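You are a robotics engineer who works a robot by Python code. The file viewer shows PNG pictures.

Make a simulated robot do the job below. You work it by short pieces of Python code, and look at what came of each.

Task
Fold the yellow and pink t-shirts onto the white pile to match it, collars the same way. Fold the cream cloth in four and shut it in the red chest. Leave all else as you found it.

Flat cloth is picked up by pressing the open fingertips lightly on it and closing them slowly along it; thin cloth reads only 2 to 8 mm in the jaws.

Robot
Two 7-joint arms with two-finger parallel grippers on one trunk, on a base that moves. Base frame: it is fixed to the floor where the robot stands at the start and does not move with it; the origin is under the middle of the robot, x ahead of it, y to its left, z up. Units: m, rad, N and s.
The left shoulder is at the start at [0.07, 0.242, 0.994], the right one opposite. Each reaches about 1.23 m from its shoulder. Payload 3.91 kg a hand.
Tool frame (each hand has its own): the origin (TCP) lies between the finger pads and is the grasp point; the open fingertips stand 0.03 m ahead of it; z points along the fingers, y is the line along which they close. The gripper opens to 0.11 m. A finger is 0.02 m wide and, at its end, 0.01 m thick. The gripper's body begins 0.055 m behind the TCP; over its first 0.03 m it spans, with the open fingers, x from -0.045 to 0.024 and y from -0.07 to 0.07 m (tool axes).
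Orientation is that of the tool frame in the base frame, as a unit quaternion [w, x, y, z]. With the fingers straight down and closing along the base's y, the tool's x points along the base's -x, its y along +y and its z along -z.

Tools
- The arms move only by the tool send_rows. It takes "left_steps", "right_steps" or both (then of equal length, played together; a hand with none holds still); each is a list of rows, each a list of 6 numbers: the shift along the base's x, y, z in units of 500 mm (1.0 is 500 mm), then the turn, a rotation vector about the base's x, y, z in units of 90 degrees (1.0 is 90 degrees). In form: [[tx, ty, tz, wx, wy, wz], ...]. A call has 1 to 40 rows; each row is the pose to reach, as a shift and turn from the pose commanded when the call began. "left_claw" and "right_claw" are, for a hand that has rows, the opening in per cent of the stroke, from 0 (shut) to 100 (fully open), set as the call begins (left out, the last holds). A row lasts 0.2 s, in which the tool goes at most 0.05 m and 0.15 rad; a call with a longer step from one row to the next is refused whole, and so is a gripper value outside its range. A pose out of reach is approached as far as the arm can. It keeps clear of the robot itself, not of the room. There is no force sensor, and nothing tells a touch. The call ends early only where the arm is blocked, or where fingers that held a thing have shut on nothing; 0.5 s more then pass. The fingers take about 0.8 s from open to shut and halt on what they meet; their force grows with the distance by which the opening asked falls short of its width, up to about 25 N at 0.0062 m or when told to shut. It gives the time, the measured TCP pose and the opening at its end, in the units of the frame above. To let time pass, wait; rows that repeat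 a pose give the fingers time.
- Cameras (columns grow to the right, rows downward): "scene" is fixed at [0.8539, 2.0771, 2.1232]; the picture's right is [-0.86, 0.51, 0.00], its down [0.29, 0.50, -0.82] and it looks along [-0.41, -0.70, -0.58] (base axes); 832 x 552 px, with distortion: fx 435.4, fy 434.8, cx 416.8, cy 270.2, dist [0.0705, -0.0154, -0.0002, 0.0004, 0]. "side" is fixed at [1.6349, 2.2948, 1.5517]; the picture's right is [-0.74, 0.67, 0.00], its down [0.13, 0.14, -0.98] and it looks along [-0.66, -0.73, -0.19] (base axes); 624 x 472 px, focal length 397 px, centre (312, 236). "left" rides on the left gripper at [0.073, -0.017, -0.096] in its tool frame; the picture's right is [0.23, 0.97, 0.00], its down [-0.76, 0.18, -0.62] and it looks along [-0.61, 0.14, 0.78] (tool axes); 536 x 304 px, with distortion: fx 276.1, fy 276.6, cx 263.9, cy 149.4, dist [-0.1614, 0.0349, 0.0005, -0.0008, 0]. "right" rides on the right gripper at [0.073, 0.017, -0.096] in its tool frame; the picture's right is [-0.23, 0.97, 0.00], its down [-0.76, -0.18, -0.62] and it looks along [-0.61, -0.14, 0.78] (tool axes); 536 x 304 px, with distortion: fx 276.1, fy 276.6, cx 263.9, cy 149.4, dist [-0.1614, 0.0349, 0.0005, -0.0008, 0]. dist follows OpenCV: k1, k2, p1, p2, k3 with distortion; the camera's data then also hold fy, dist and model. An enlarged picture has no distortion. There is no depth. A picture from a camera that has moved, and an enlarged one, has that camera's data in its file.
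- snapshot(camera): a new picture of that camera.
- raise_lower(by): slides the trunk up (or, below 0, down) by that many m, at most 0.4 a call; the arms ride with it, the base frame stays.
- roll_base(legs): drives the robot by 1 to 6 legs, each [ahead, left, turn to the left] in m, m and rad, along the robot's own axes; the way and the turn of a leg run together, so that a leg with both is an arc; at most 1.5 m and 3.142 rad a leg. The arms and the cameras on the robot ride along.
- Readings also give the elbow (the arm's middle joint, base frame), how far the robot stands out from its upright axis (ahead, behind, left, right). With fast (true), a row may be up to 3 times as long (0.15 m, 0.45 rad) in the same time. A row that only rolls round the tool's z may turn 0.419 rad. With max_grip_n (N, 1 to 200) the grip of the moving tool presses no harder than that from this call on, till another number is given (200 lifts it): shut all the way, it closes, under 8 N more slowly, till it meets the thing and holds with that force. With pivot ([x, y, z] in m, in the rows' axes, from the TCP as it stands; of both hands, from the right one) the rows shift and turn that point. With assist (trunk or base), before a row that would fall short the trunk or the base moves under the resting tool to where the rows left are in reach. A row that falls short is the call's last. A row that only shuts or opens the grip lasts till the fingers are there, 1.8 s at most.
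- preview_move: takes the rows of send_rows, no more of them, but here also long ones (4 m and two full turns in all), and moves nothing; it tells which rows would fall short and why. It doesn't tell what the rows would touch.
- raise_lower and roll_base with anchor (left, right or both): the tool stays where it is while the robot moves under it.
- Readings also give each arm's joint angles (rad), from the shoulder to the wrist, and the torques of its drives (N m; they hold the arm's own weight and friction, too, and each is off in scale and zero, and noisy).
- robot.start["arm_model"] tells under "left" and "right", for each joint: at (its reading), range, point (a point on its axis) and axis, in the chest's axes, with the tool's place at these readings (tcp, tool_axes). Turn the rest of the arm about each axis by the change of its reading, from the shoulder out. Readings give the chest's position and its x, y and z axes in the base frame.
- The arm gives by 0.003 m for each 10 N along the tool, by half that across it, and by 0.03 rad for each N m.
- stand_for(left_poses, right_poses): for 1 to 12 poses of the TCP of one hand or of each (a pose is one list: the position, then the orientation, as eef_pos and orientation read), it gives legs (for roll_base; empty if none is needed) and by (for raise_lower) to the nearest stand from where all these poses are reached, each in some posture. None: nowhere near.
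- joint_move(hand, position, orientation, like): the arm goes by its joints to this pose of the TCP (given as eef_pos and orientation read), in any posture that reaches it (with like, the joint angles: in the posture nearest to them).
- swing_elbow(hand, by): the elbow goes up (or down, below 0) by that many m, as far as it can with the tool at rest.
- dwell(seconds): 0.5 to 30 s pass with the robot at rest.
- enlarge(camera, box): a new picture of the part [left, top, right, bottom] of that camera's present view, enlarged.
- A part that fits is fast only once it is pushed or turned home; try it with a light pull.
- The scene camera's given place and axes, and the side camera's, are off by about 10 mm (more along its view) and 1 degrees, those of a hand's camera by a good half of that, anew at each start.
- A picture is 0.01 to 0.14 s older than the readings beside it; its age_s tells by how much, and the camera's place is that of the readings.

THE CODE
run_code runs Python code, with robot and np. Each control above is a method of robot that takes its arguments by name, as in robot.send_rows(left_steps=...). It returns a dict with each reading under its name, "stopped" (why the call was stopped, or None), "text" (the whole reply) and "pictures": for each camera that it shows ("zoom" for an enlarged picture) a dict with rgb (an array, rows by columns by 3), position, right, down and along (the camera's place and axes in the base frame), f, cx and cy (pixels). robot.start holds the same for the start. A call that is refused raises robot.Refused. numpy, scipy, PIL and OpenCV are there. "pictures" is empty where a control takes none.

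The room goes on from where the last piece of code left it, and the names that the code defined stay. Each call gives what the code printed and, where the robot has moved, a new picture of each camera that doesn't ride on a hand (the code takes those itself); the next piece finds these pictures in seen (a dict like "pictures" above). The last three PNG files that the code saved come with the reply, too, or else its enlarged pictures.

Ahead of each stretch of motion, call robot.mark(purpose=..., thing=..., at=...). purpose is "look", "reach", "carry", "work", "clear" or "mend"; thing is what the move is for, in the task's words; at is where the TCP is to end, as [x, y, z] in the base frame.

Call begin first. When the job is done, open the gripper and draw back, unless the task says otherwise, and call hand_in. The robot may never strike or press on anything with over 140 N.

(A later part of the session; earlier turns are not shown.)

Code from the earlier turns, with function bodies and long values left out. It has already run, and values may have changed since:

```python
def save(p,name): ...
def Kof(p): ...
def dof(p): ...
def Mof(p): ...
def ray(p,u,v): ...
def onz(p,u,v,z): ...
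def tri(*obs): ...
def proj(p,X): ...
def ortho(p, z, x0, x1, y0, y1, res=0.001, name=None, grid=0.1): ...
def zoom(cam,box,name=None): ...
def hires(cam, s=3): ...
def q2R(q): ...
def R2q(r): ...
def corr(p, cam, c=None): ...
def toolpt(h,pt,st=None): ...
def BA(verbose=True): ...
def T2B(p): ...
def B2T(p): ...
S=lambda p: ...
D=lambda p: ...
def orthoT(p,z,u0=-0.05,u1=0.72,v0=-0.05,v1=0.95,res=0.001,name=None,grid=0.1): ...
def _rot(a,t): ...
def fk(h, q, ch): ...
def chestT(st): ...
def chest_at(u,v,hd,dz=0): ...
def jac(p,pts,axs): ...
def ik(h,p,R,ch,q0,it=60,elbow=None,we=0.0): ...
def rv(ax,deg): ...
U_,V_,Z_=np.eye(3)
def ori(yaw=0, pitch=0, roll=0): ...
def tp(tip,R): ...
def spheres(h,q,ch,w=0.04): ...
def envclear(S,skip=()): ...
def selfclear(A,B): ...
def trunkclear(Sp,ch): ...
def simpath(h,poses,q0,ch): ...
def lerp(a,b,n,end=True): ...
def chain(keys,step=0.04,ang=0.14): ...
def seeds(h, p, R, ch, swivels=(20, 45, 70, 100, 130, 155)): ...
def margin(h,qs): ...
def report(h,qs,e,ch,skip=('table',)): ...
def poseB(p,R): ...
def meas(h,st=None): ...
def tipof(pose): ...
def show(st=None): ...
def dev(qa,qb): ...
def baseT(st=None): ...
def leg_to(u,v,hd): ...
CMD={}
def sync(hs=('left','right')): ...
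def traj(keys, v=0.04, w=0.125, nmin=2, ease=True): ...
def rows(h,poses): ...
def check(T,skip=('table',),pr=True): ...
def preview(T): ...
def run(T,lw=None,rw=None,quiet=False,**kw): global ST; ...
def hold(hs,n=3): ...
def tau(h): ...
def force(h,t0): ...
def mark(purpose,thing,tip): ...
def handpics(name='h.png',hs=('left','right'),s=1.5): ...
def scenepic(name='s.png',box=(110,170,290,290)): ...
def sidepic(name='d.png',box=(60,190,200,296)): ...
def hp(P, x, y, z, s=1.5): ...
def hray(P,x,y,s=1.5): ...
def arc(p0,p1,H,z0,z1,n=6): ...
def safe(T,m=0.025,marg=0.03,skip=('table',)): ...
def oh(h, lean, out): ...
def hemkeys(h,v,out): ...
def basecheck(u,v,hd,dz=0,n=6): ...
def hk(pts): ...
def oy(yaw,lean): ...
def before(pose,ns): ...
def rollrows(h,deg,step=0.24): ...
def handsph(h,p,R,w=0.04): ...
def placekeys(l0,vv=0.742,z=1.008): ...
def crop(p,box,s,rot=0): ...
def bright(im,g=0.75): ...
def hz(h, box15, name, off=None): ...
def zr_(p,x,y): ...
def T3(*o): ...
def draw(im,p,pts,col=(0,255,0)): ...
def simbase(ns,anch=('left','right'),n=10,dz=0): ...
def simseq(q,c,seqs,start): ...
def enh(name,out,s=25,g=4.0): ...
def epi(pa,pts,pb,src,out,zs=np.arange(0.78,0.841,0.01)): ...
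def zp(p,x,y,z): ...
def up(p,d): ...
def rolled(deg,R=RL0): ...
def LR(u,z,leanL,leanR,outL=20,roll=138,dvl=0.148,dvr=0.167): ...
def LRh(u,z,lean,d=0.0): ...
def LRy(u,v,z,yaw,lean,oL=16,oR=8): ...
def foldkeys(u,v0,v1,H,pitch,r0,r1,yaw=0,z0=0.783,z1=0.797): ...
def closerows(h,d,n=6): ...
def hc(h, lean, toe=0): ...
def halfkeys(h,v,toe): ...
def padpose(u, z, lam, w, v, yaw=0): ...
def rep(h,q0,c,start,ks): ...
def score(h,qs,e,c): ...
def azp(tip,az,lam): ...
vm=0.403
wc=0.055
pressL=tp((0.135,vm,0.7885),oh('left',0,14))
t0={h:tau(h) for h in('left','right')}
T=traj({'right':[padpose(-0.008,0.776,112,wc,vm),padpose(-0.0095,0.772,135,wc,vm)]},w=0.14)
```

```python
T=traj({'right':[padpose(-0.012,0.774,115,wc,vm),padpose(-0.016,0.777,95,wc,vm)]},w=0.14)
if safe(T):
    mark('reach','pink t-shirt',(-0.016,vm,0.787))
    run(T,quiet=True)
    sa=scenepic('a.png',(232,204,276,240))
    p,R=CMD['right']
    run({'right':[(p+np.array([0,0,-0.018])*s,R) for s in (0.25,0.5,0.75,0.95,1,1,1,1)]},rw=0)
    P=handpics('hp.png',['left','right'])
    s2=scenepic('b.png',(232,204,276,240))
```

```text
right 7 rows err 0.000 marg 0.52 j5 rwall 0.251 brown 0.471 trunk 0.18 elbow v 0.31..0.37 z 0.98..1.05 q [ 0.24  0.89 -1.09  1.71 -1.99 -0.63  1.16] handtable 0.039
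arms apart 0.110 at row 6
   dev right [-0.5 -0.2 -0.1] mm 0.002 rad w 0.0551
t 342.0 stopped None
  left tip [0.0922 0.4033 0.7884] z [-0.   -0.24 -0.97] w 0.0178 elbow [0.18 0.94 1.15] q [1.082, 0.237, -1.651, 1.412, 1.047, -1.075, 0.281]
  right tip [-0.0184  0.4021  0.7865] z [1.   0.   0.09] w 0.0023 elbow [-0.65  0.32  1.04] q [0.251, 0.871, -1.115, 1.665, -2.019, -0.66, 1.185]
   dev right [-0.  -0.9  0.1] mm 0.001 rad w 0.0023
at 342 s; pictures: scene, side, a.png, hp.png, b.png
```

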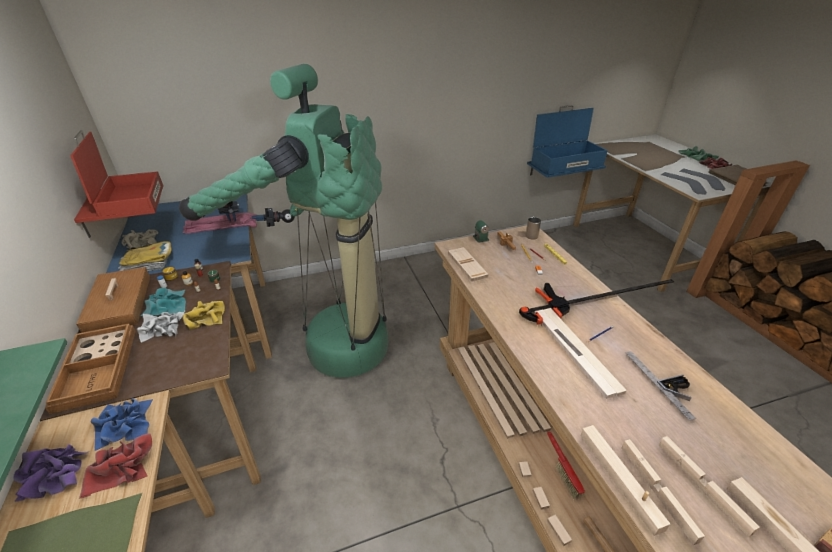

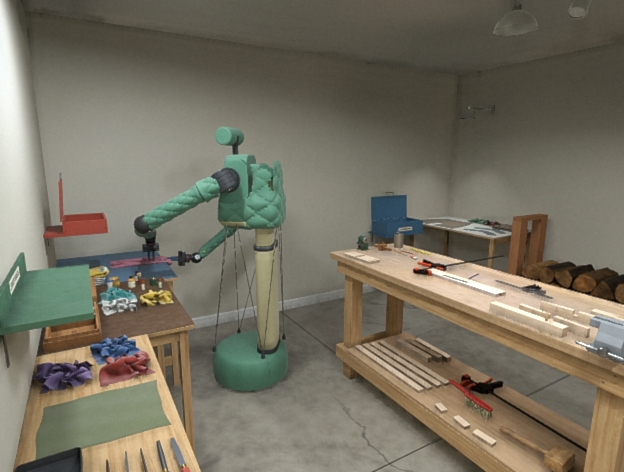

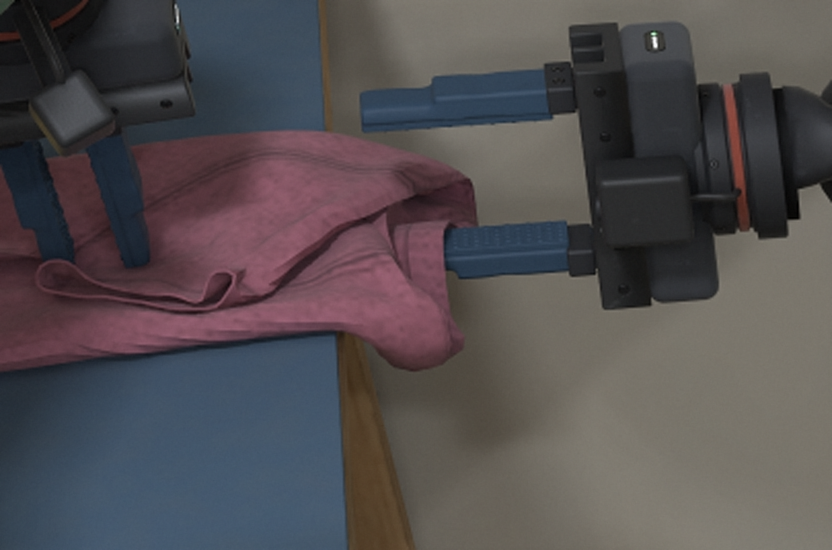

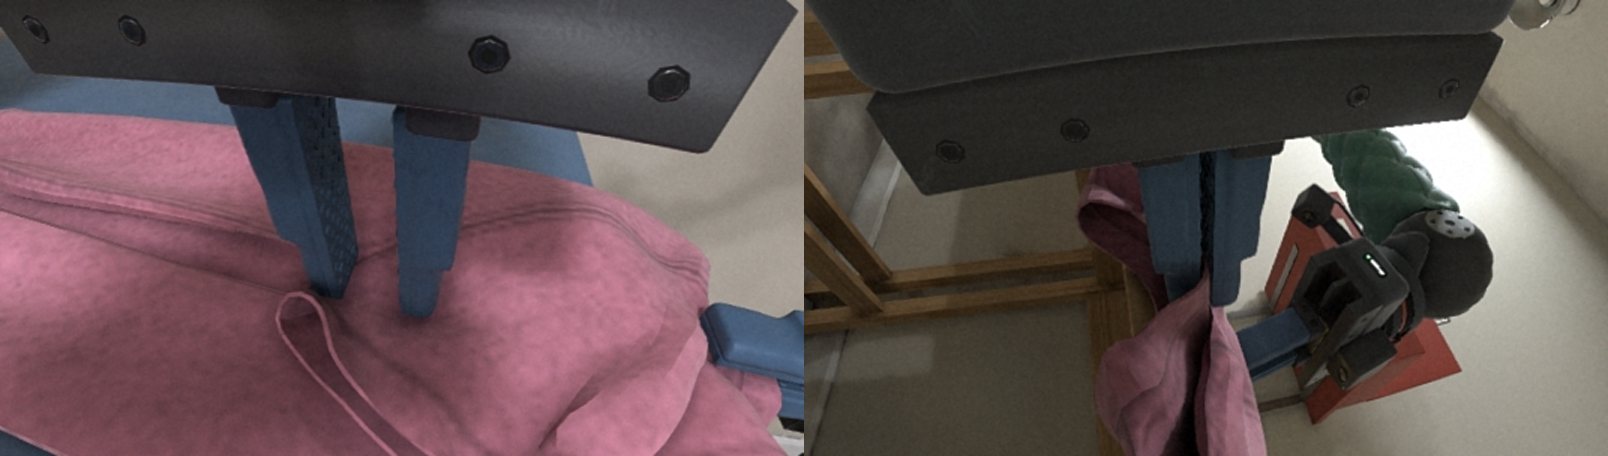

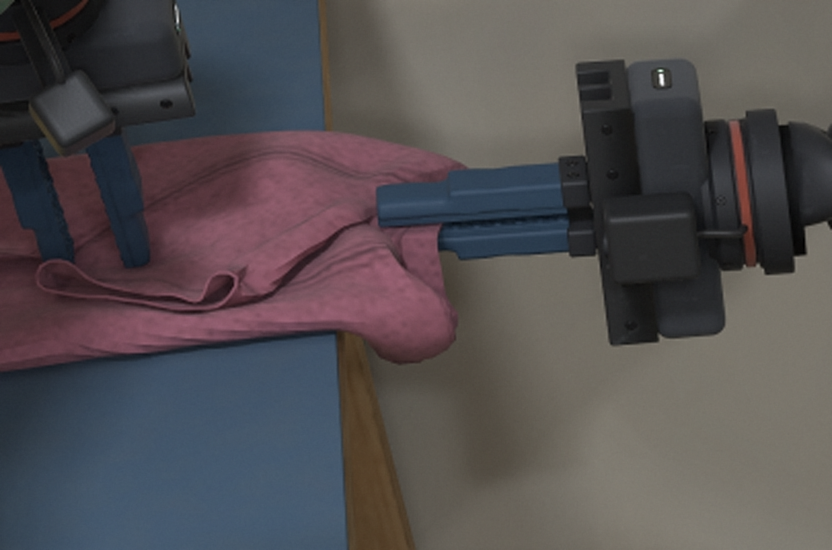

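```python
pl,Rl=CMD['left']
Kl=[(pl+[0,0,0.03],Rl),tp((0.12,0.50,0.86),oh('left',0,20)),tp((0.14,0.58,0.885),oh('left',0,26)),tp((0.14,0.60,0.885),oh('left',0,28))]
Kr=[tp((-0.02,vm,0.795),oh('right',94,0)),tp((-0.045,vm,0.85),oh('right',80,0)),tp((-0.052,vm,0.905),oh('right',58,0)),tp((-0.04,vm,0.945),oh('right',35,0))]
T=traj({'left':Kl,'right':Kr},v=0.03,w=0.11)
if safe(T):
    mark('work','pink t-shirt',(0.15,vm,0.82))
    run(T)
    P=handpics('hp.png',['left','right'])
    sc=scenepic('sc.png',(190,175,290,250)); sd=sidepic('sd.png',(120,220,200,280))
```

```text
left 14 rows err 0.000 marg 0.58 j4 shelf 0.133 bottles 0.178 trunk 0.21 elbow v 0.93..1.18 z 1.15..1.20 q [ 1.07  0.73 -1.6   1.93  0.93 -0.91  0.33] handtable 0.066
right 14 rows err 0.000 marg 0.31 j4 rwall 0.114 shelf 0.418 trunk 0.24 elbow v 0.18..0.32 z 1.05..1.29 q [ 1.15  1.13 -1.7   2.2   0.66 -0.8  -0.76] handtable 0.062
arms apart 0.137 at row 0
t 345.3 stopped None
  left tip [0.1399 0.5997 0.8855] z [ 0.   -0.47 -0.88] w 0.018 elbow [0.23 1.19 1.2 ] q [1.075, 0.724, -1.599, 1.936, 0.918, -0.909, 0.333]
  right tip [-0.0405  0.4021  0.9463] z [ 0.57  0.   -0.82] w 0.0023 elbow [-0.6   0.19  1.27] q [1.009, 1.14, -1.534, 2.199, 0.675, -0.829, -0.831]
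   dev left [-0.2 -0.3  0.5] mm 0.008 rad w 0.018
   dev right [-0.6 -1.1  1.2] mm 0.004 rad w 0.0023
at 345 s; pictures: scene, side, hp.png, sc.png, sd.png
```

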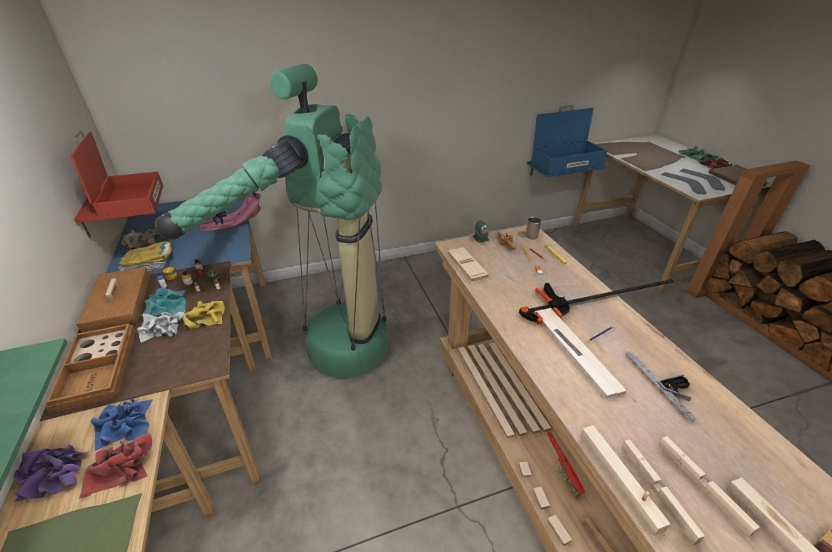

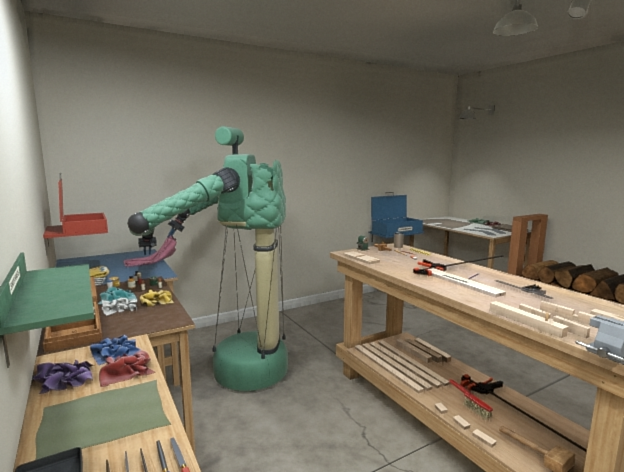

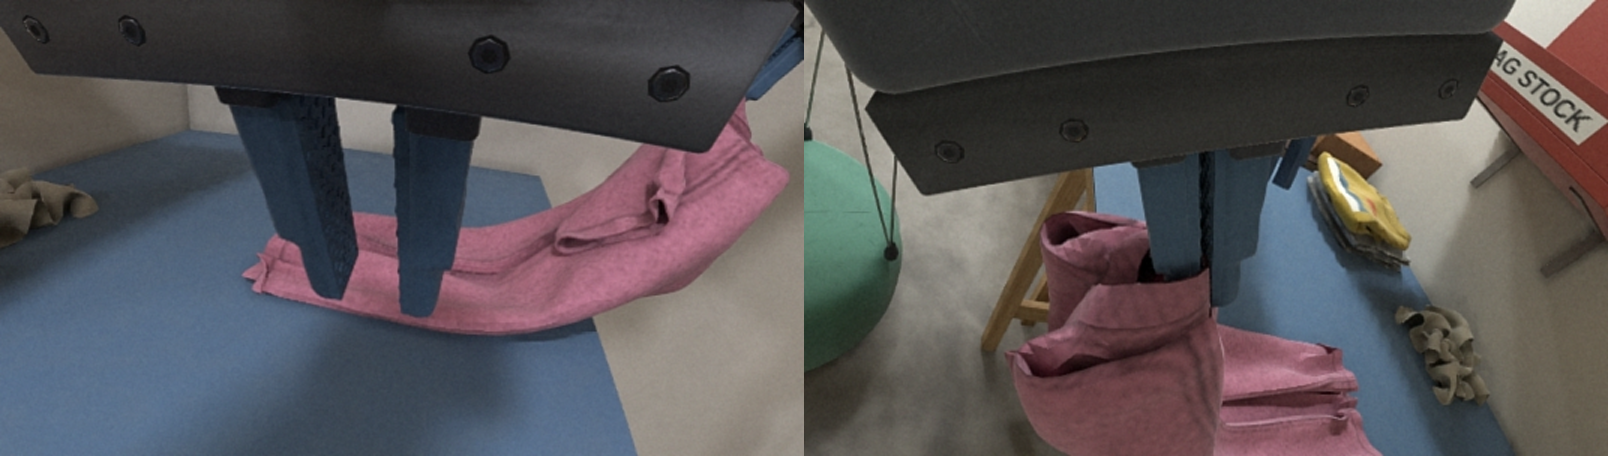

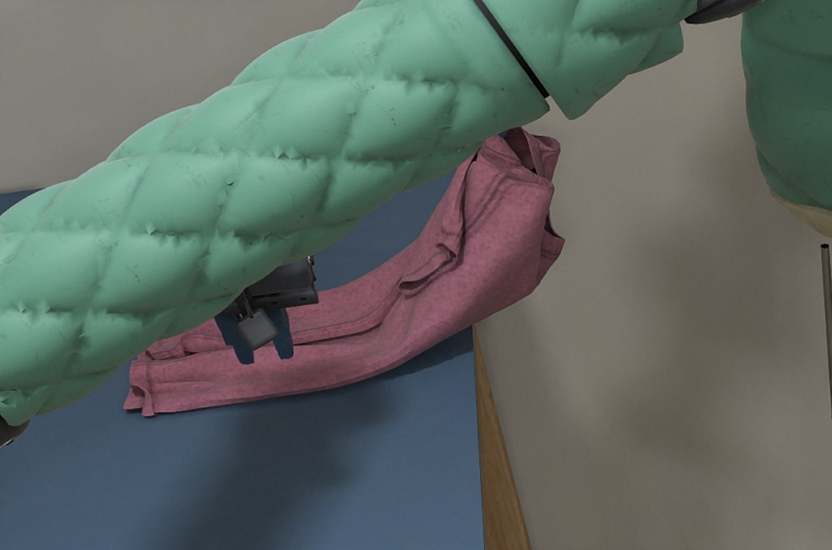

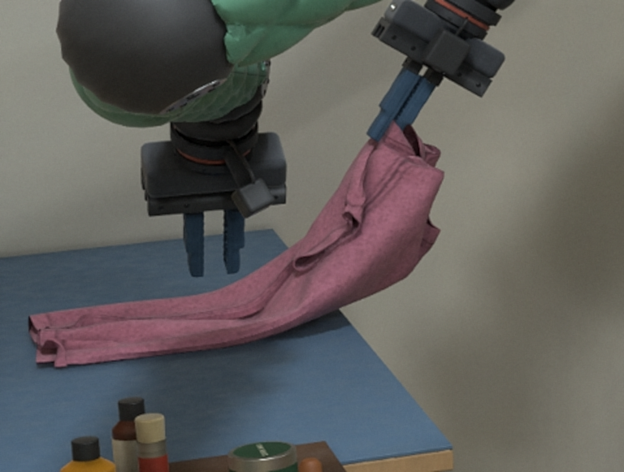

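```python
for x,y in((124,408),(145,415)): print(B2T(onz(sc,x,y,0.783)))
for x,y in((243,277),(262,295),(275,238),(1342,350),(1358,400),(1378,450)): print((x,y),hp(P,x,y,0.787))
uh=0.255
Kr=[tp((0.0,vm,0.965),oh('right',12,0)),tp((0.07,vm,0.958),oh('right',-10,0)),tp((0.14,vm,0.92),oh('right',-26,0))]
T=traj({'right':Kr+[tp((0.195,vm,0.86),oh('right',-36,0)),tp((0.215,vm,0.825),oh('right',-40,0))]},v=0.03,w=0.11)
print(safe(T))
```

```text
[0.2777 0.4615 0.783 ]
[0.2605 0.4794 0.783 ]
(243, 277) [0.272  0.4722 0.787 ]
(262, 295) [0.2466 0.4889 0.787 ]
(275, 238) [0.2815 0.4011 0.787 ]
(1342, 350) [0.2926 0.4701 0.787 ]
(1358, 400) [0.2825 0.4085 0.787 ]
(1378, 450) [0.2815 0.3532 0.787 ]
right 17 rows err 0.000 marg 0.15 j6 shelf 0.040 rwall 0.116 trunk 0.19 elbow v 0.18..0.43 z 1.20..1.28 q [ 1.2   0.07 -1.74  0.62  1.52 -1.86 -1.55] handtable 0.071
arms apart 0.148 at row 10
True
at 345 s; pictures: scene, side
```

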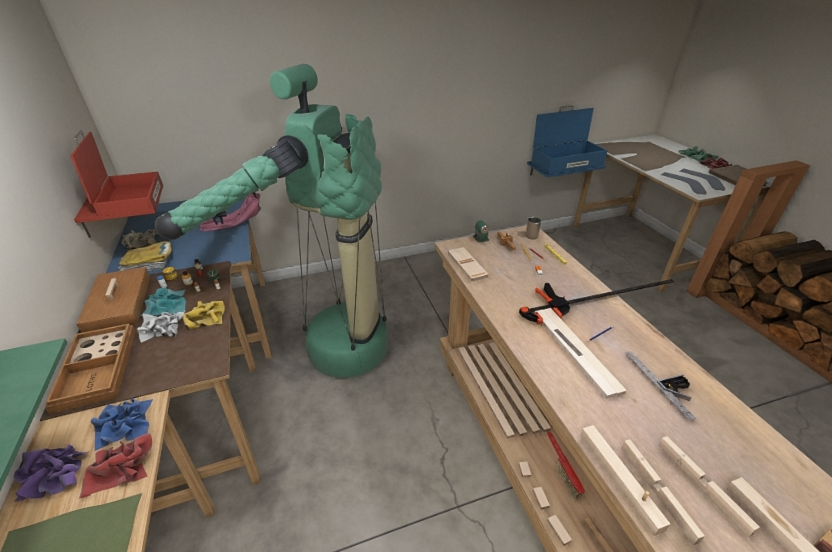

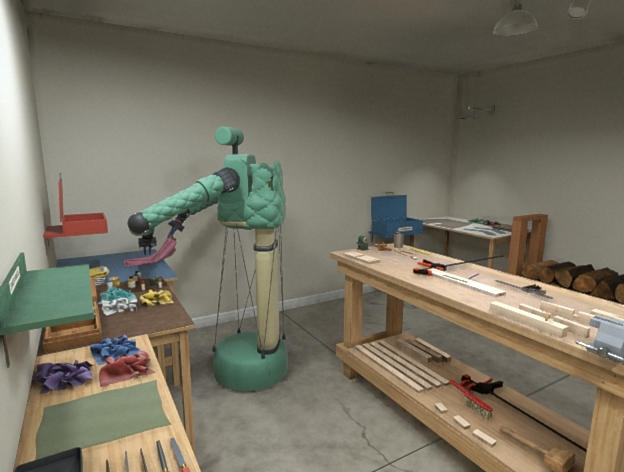

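```python
Kr=[tp((-0.092,vm,0.945),oh('right',36,0)),tp((-0.05,vm,0.958),oh('right',18,0)),tp((0.02,vm,0.955),oh('right',-4,0)),tp((0.095,vm,0.925),oh('right',-22,0))]
T=traj({'right':Kr},v=0.028,w=0.11)
if safe(T):
    run(T)
    P=handpics('hp.png',['left','right'])
    sc=scenepic('sc.png',(190,175,290,250)); sd=sidepic('sd.png',(120,220,200,280))
```

```text
right 14 rows err 0.000 marg 0.24 j4 rwall 0.115 shelf 0.156 trunk 0.26 elbow v 0.18..0.24 z 1.26..1.28 q [ 1.27  0.56 -1.63  1.51  1.48 -1.69 -1.17] handtable 0.182
arms apart 0.147 at row 13
t 349.2 stopped None
  left tip [0.1406 0.6012 0.8848] z [ 0.   -0.47 -0.88] w 0.018 elbow [0.23 1.19 1.2 ] q [1.075, 0.726, -1.599, 1.943, 0.915, -0.913, 0.339]
  right tip [0.0949 0.4024 0.9249] z [-0.38  0.   -0.93] w 0.0022 elbow [-0.29  0.24  1.26] q [1.279, 0.565, -1.641, 1.522, 1.48, -1.684, -1.155]
   dev right [-0.  -0.6 -0.1] mm 0.005 rad w 0.0022
at 350 s; pictures: scene, side, hp.png, sc.png, sd.png
```

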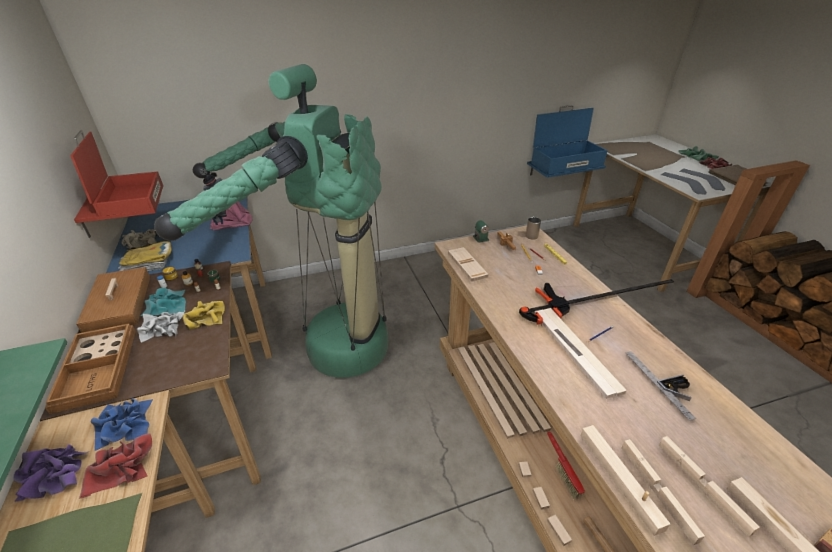

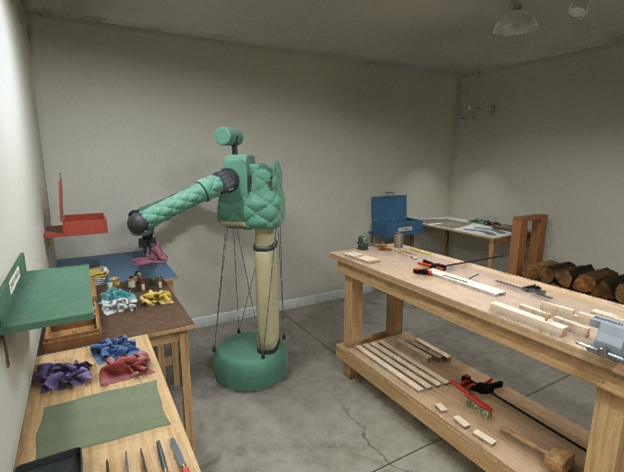

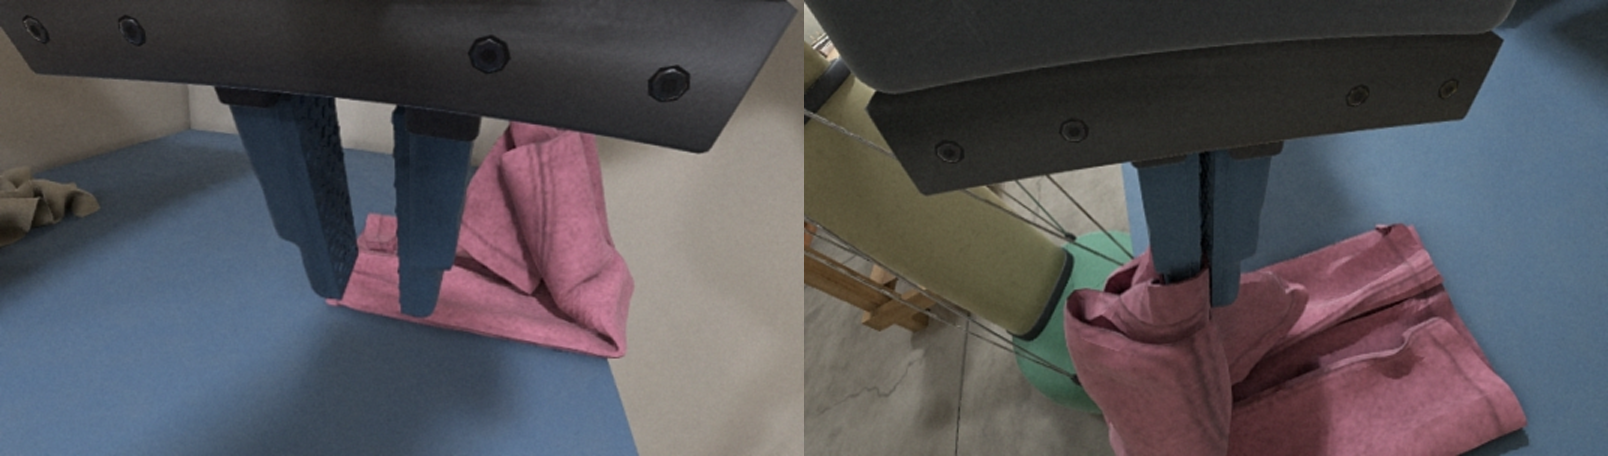

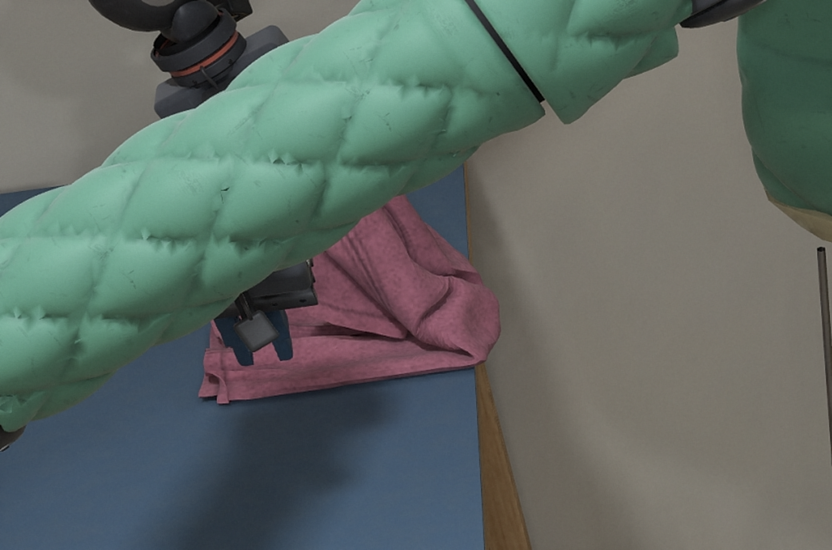

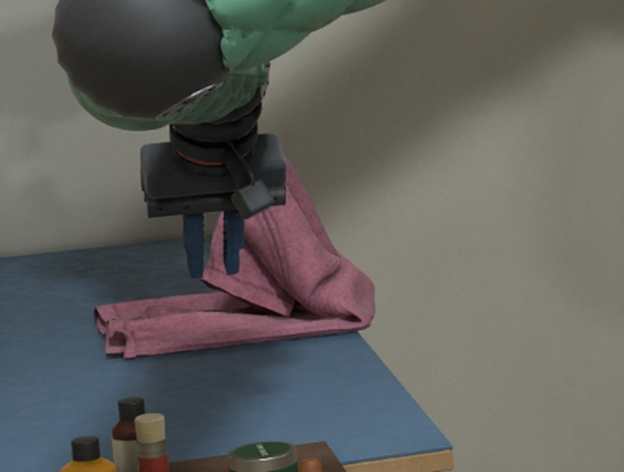

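```python
pL=hz('left',(330,100,680,380),'a.png')
pR=hz('right',(1030,200,1560,456),'b.png')
d2=sidepic('c.png',(130,232,176,270))
for x,y in((1415,228),(1445,290),(1525,425),(333,300),(622,355)): print((x,y),hp(P,x,y,0.786))
```

```text
(1415, 228) [0.2195 0.4625 0.786 ]
(1445, 290) [0.2137 0.4123 0.786 ]
(1525, 425) [0.2138 0.3221 0.786 ]
(333, 300) [0.1981 0.4773 0.786 ]
(622, 355) [-0.0059  0.4783  0.786 ]
at 350 s; pictures: a.png, b.png, c.png
```

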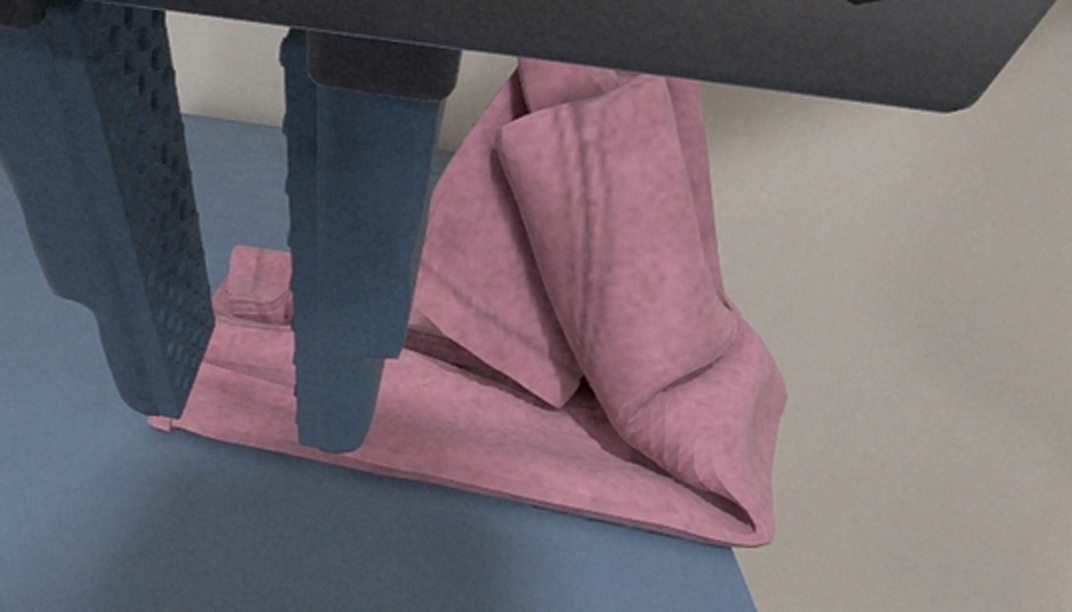

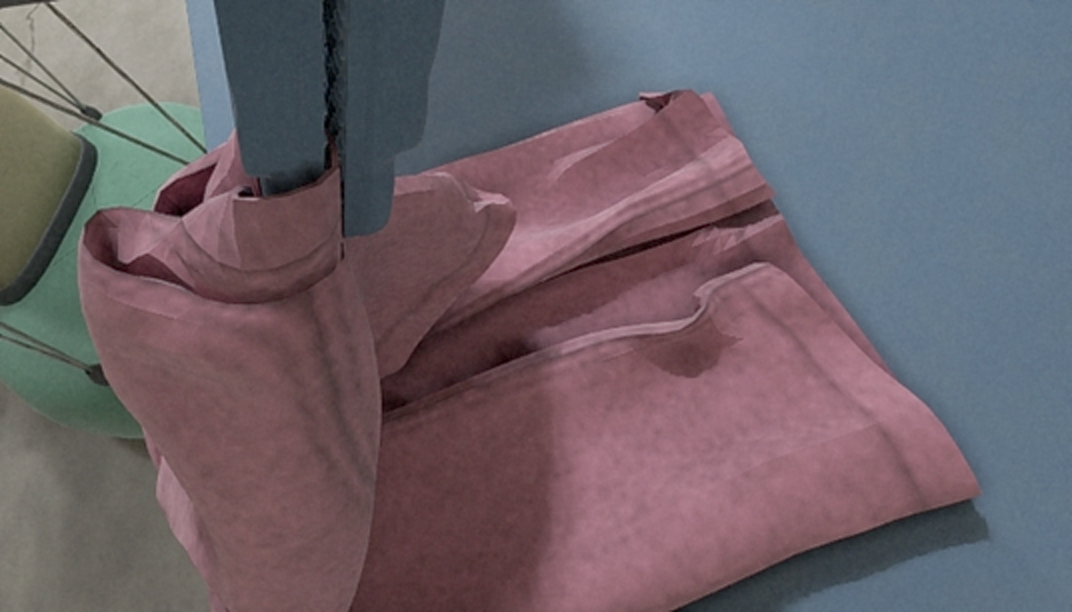

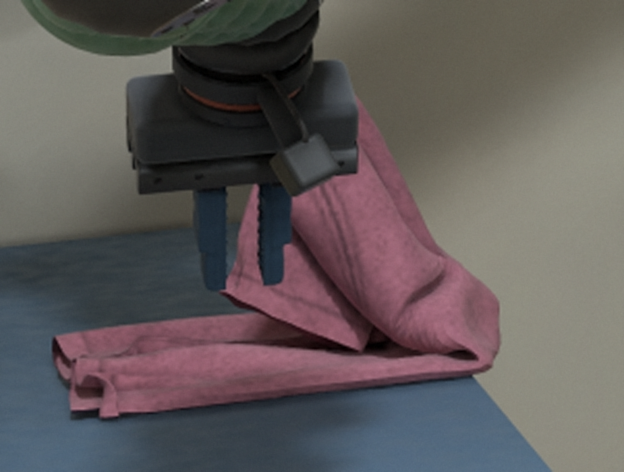

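```python
Kr=[tp((0.122,0.428,0.905),oh('right',-31,0)),tp((0.15,0.422,0.868),oh('right',-40,0)),tp((0.167,0.408,0.838),oh('right',-46,0)),tp((0.174,0.401,0.82),oh('right',-49,0))]
T=traj({'right':Kr},v=0.02,w=0.10)
if safe(T):
    run(T)
    P=handpics('hp.png',['left','right'])
    pL=hz('left',(300,150,680,400),'a.png')
    sd=sidepic('sd.png',(120,228,180,275))
```

```text
right 10 rows err 0.000 marg 0.04 j6 shelf 0.050 rwall 0.186 trunk 0.20 elbow v 0.25..0.42 z 1.19..1.26 q [ 1.19  0.09 -1.78  0.66  1.55 -1.97 -1.53] handtable 0.055
arms apart 0.122 at row 2
t 352.3 stopped None
  left tip [0.1405 0.6015 0.885 ] z [ 0.   -0.47 -0.88] w 0.018 elbow [0.23 1.19 1.2 ] q [1.075, 0.724, -1.599, 1.944, 0.911, -0.915, 0.342]
  right tip [0.1748 0.4007 0.8204] z [-0.75  0.   -0.66] w 0.0022 elbow [-0.12  0.42  1.2 ] q [1.204, 0.093, -1.829, 0.66, 1.597, -1.951, -1.531]
   dev right [ 0.8 -0.4  0.4] mm 0.004 rad w 0.0022
at 353 s; pictures: scene, side, hp.png, a.png, sd.png
```

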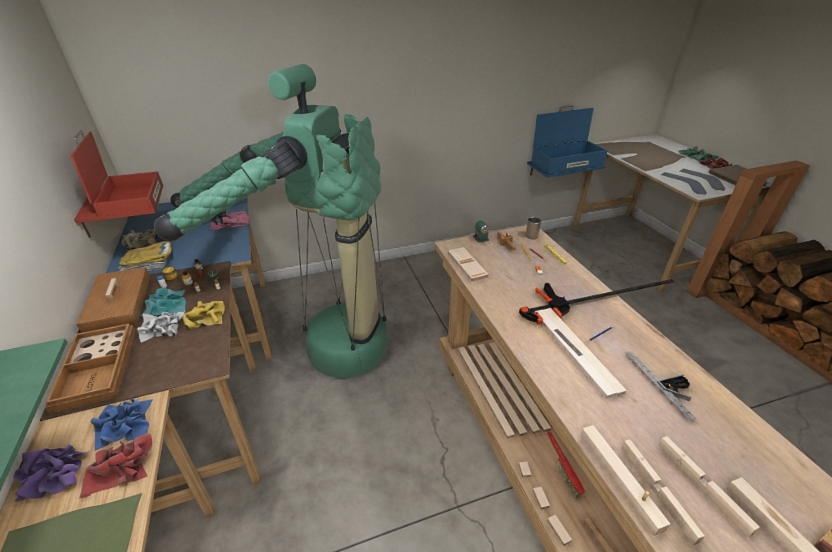

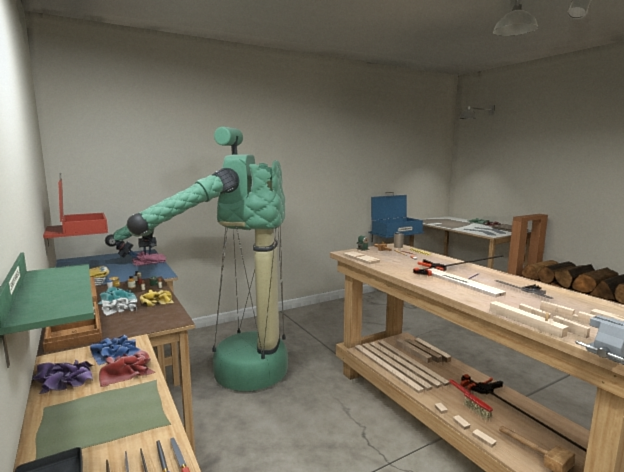

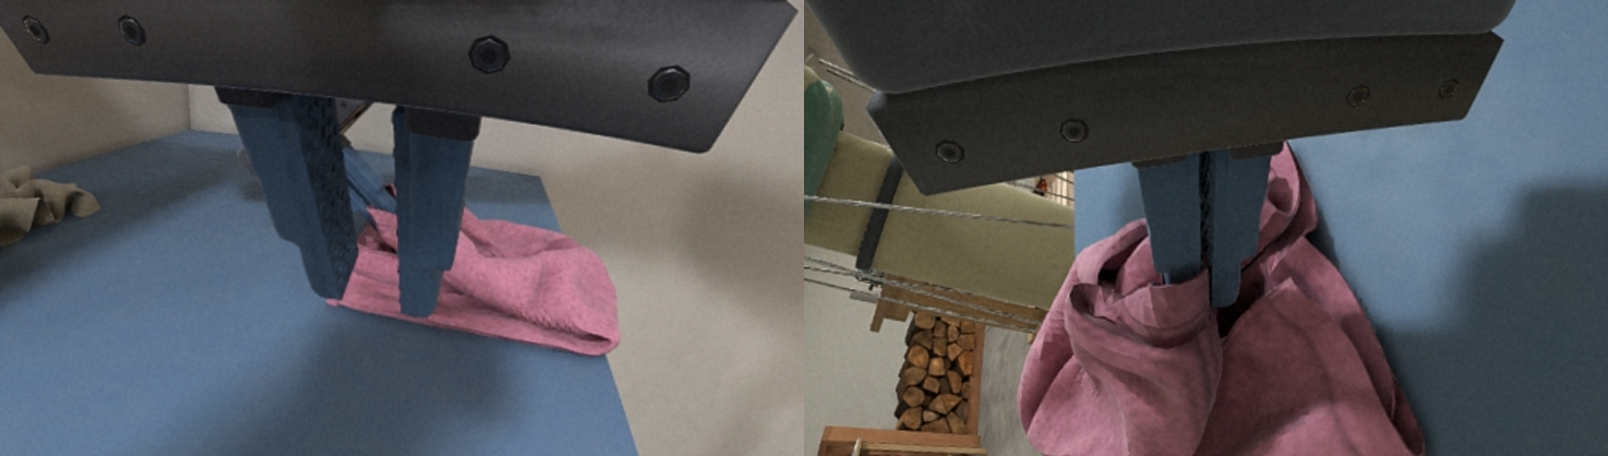

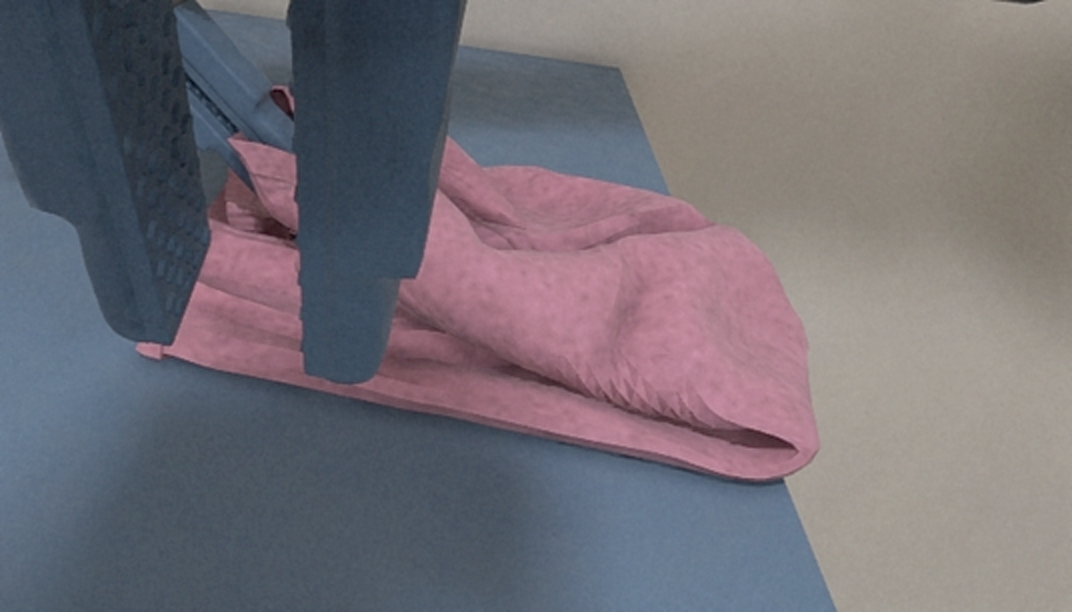

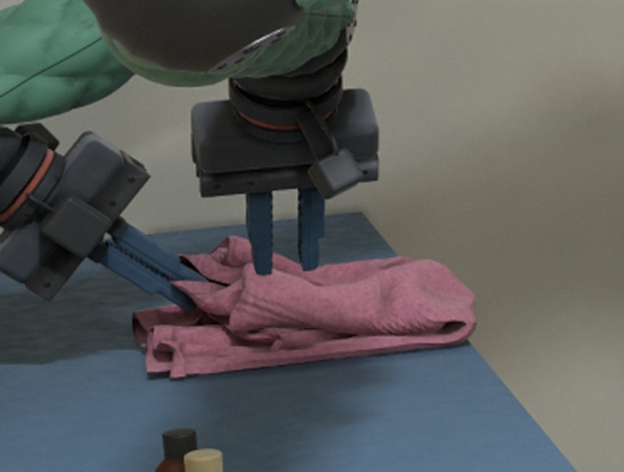

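```python
T=traj({'right':[tp((0.189,0.402,0.818),oh('right',-47,0))]},v=0.01,ease=False)
if safe(T,marg=0.02):
    run(T,quiet=True)
    p,R=CMD['right']
    K=[(p+[0.010,0,0.007],R),(p+[0.035,0,0.024],R@rv(U_,0)),tp((0.225,0.38,0.875),oh('right',-28,6)),tp((0.17,0.31,0.915),oh('right',-4,12))]
    T=traj({'right':K},v=0.028,w=0.13); T={'right':[CMD['right']]+T['right']}
    if safe(T,marg=0.02):
        mark('clear','pink t-shirt',(0.17,0.31,0.915))
        run(T,rw=0.022)
    P=handpics('hp.png',['left','right'])
    sc=scenepic('sc.png',(200,195,262,240)); sd=sidepic('sd.png',(120,228,180,275))
```

```text
right 2 rows err 0.000 marg 0.07 j6 shelf 0.076 pile 0.224 trunk 0.19 elbow v 0.43..0.43 z 1.20..1.20 q [ 1.2   0.07 -1.83  0.61  1.59 -1.93 -1.56] handtable 0.056
arms apart 0.147 at row 1
   dev right [ 0.3 -0.1  0.5] mm 0.002 rad w 0.0022
right 12 rows err 0.000 marg 0.06 j6 shelf 0.041 rwall 0.170 trunk 0.18 elbow v 0.23..0.48 z 1.20..1.26 q [ 1.27  0.61 -1.58  1.31  1.6  -1.37 -1.47] handtable 0.057
arms apart 0.133 at row 2
NOT SAFE right hand would fall short: row 3 (row 3: the arm is stretched; short by 0.004 m and 0.0 rad; another posture of the arm reaches the last pose; with assist the robot looks for a place from which the rows are in reach)
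at 354 s; pictures: scene, side, hp.png, sc.png, sd.png
```

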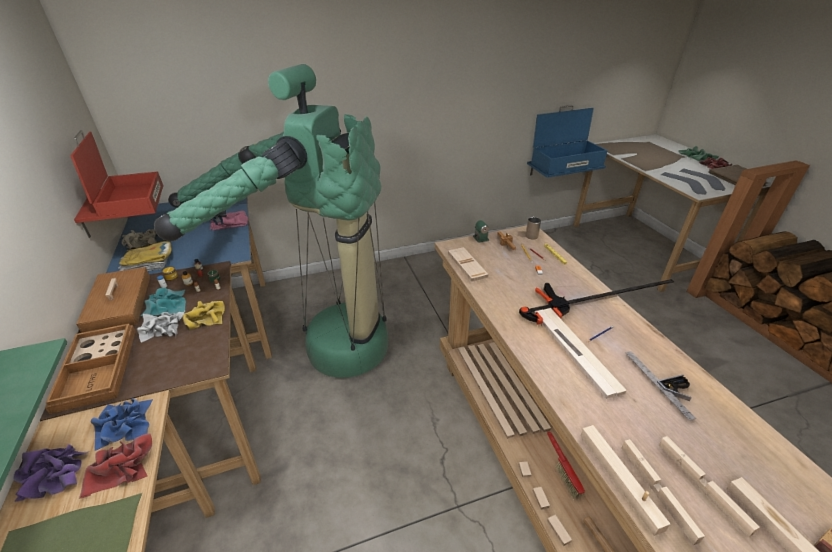

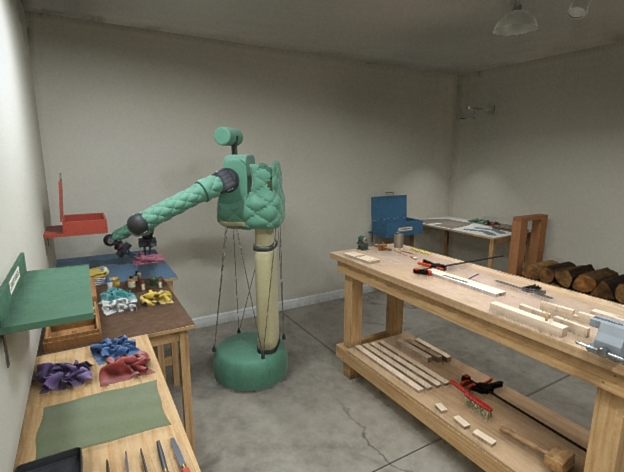

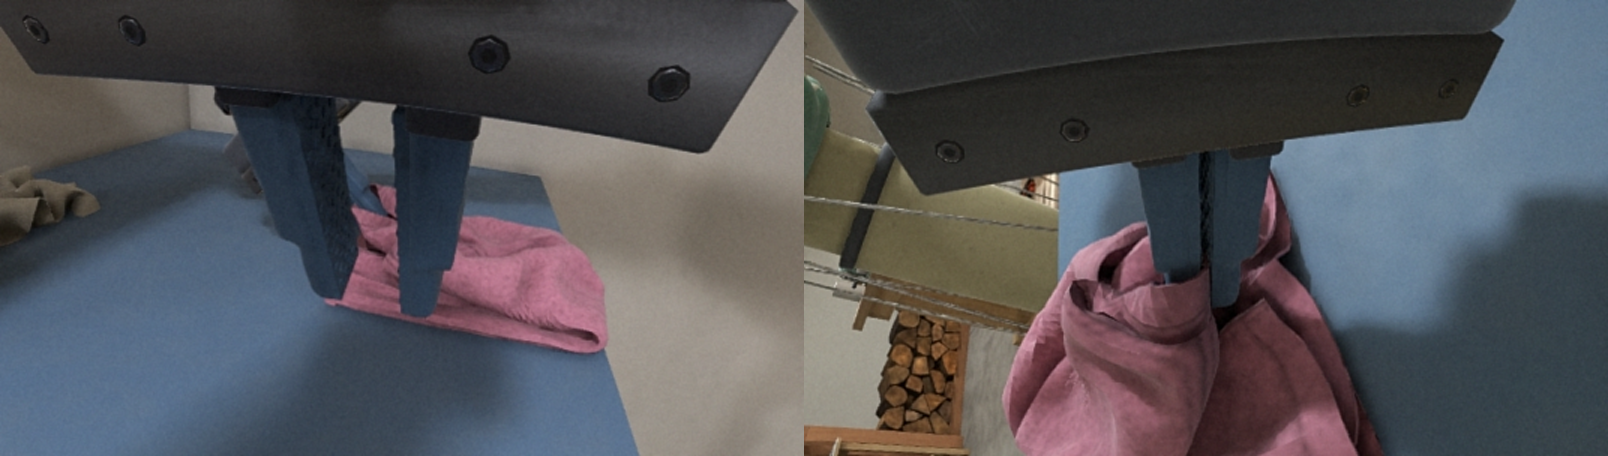

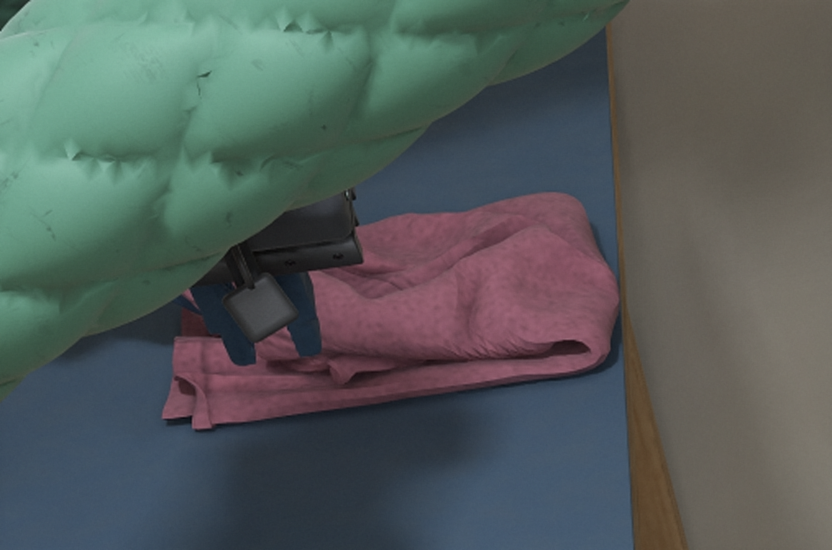

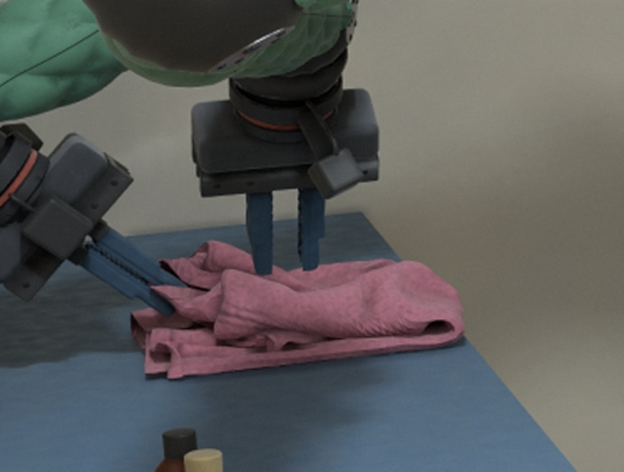

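```python
K=[tp((0.198,0.402,0.824),oh('right',-43,0)),tp((0.217,0.402,0.84),oh('right',-35,0)),tp((0.226,0.385,0.875),oh('right',-22,5)),tp((0.165,0.31,0.91),oh('right',-2,14))]
T=traj({'right':K},v=0.028,w=0.13); T={'right':[CMD['right']]+T['right']}
if safe(T,marg=0.02):
    mark('clear','pink t-shirt',(0.165,0.31,0.91))
    run(T,rw=0.022)
    P=handpics('hp.png',['left','right'])
    sc=scenepic('sc.png',(200,195,262,240)); sd=sidepic('sd.png',(120,228,180,275))
```

```text
right 11 rows err 0.000 marg 0.08 j6 shelf 0.038 rwall 0.166 trunk 0.19 elbow v 0.23..0.43 z 1.20..1.26 q [ 1.25  0.63 -1.56  1.32  1.61 -1.34 -1.49] handtable 0.057
arms apart 0.147 at row 0
t 357.1 stopped None
  left tip [0.1401 0.6006 0.8849] z [ 0.   -0.47 -0.88] w 0.018 elbow [0.23 1.19 1.2 ] q [1.075, 0.726, -1.599, 1.943, 0.913, -0.913, 0.339]
  right tip [0.165  0.3093 0.9105] z [-0.04  0.24 -0.97] w 0.0221 elbow [-0.32  0.23  1.26] q [1.255, 0.625, -1.569, 1.318, 1.616, -1.335, -1.491]
   dev right [ 0.2 -0.8  0.5] mm 0.007 rad w 0.0221
at 357 s; pictures: scene, side, hp.png, sc.png, sd.png
```

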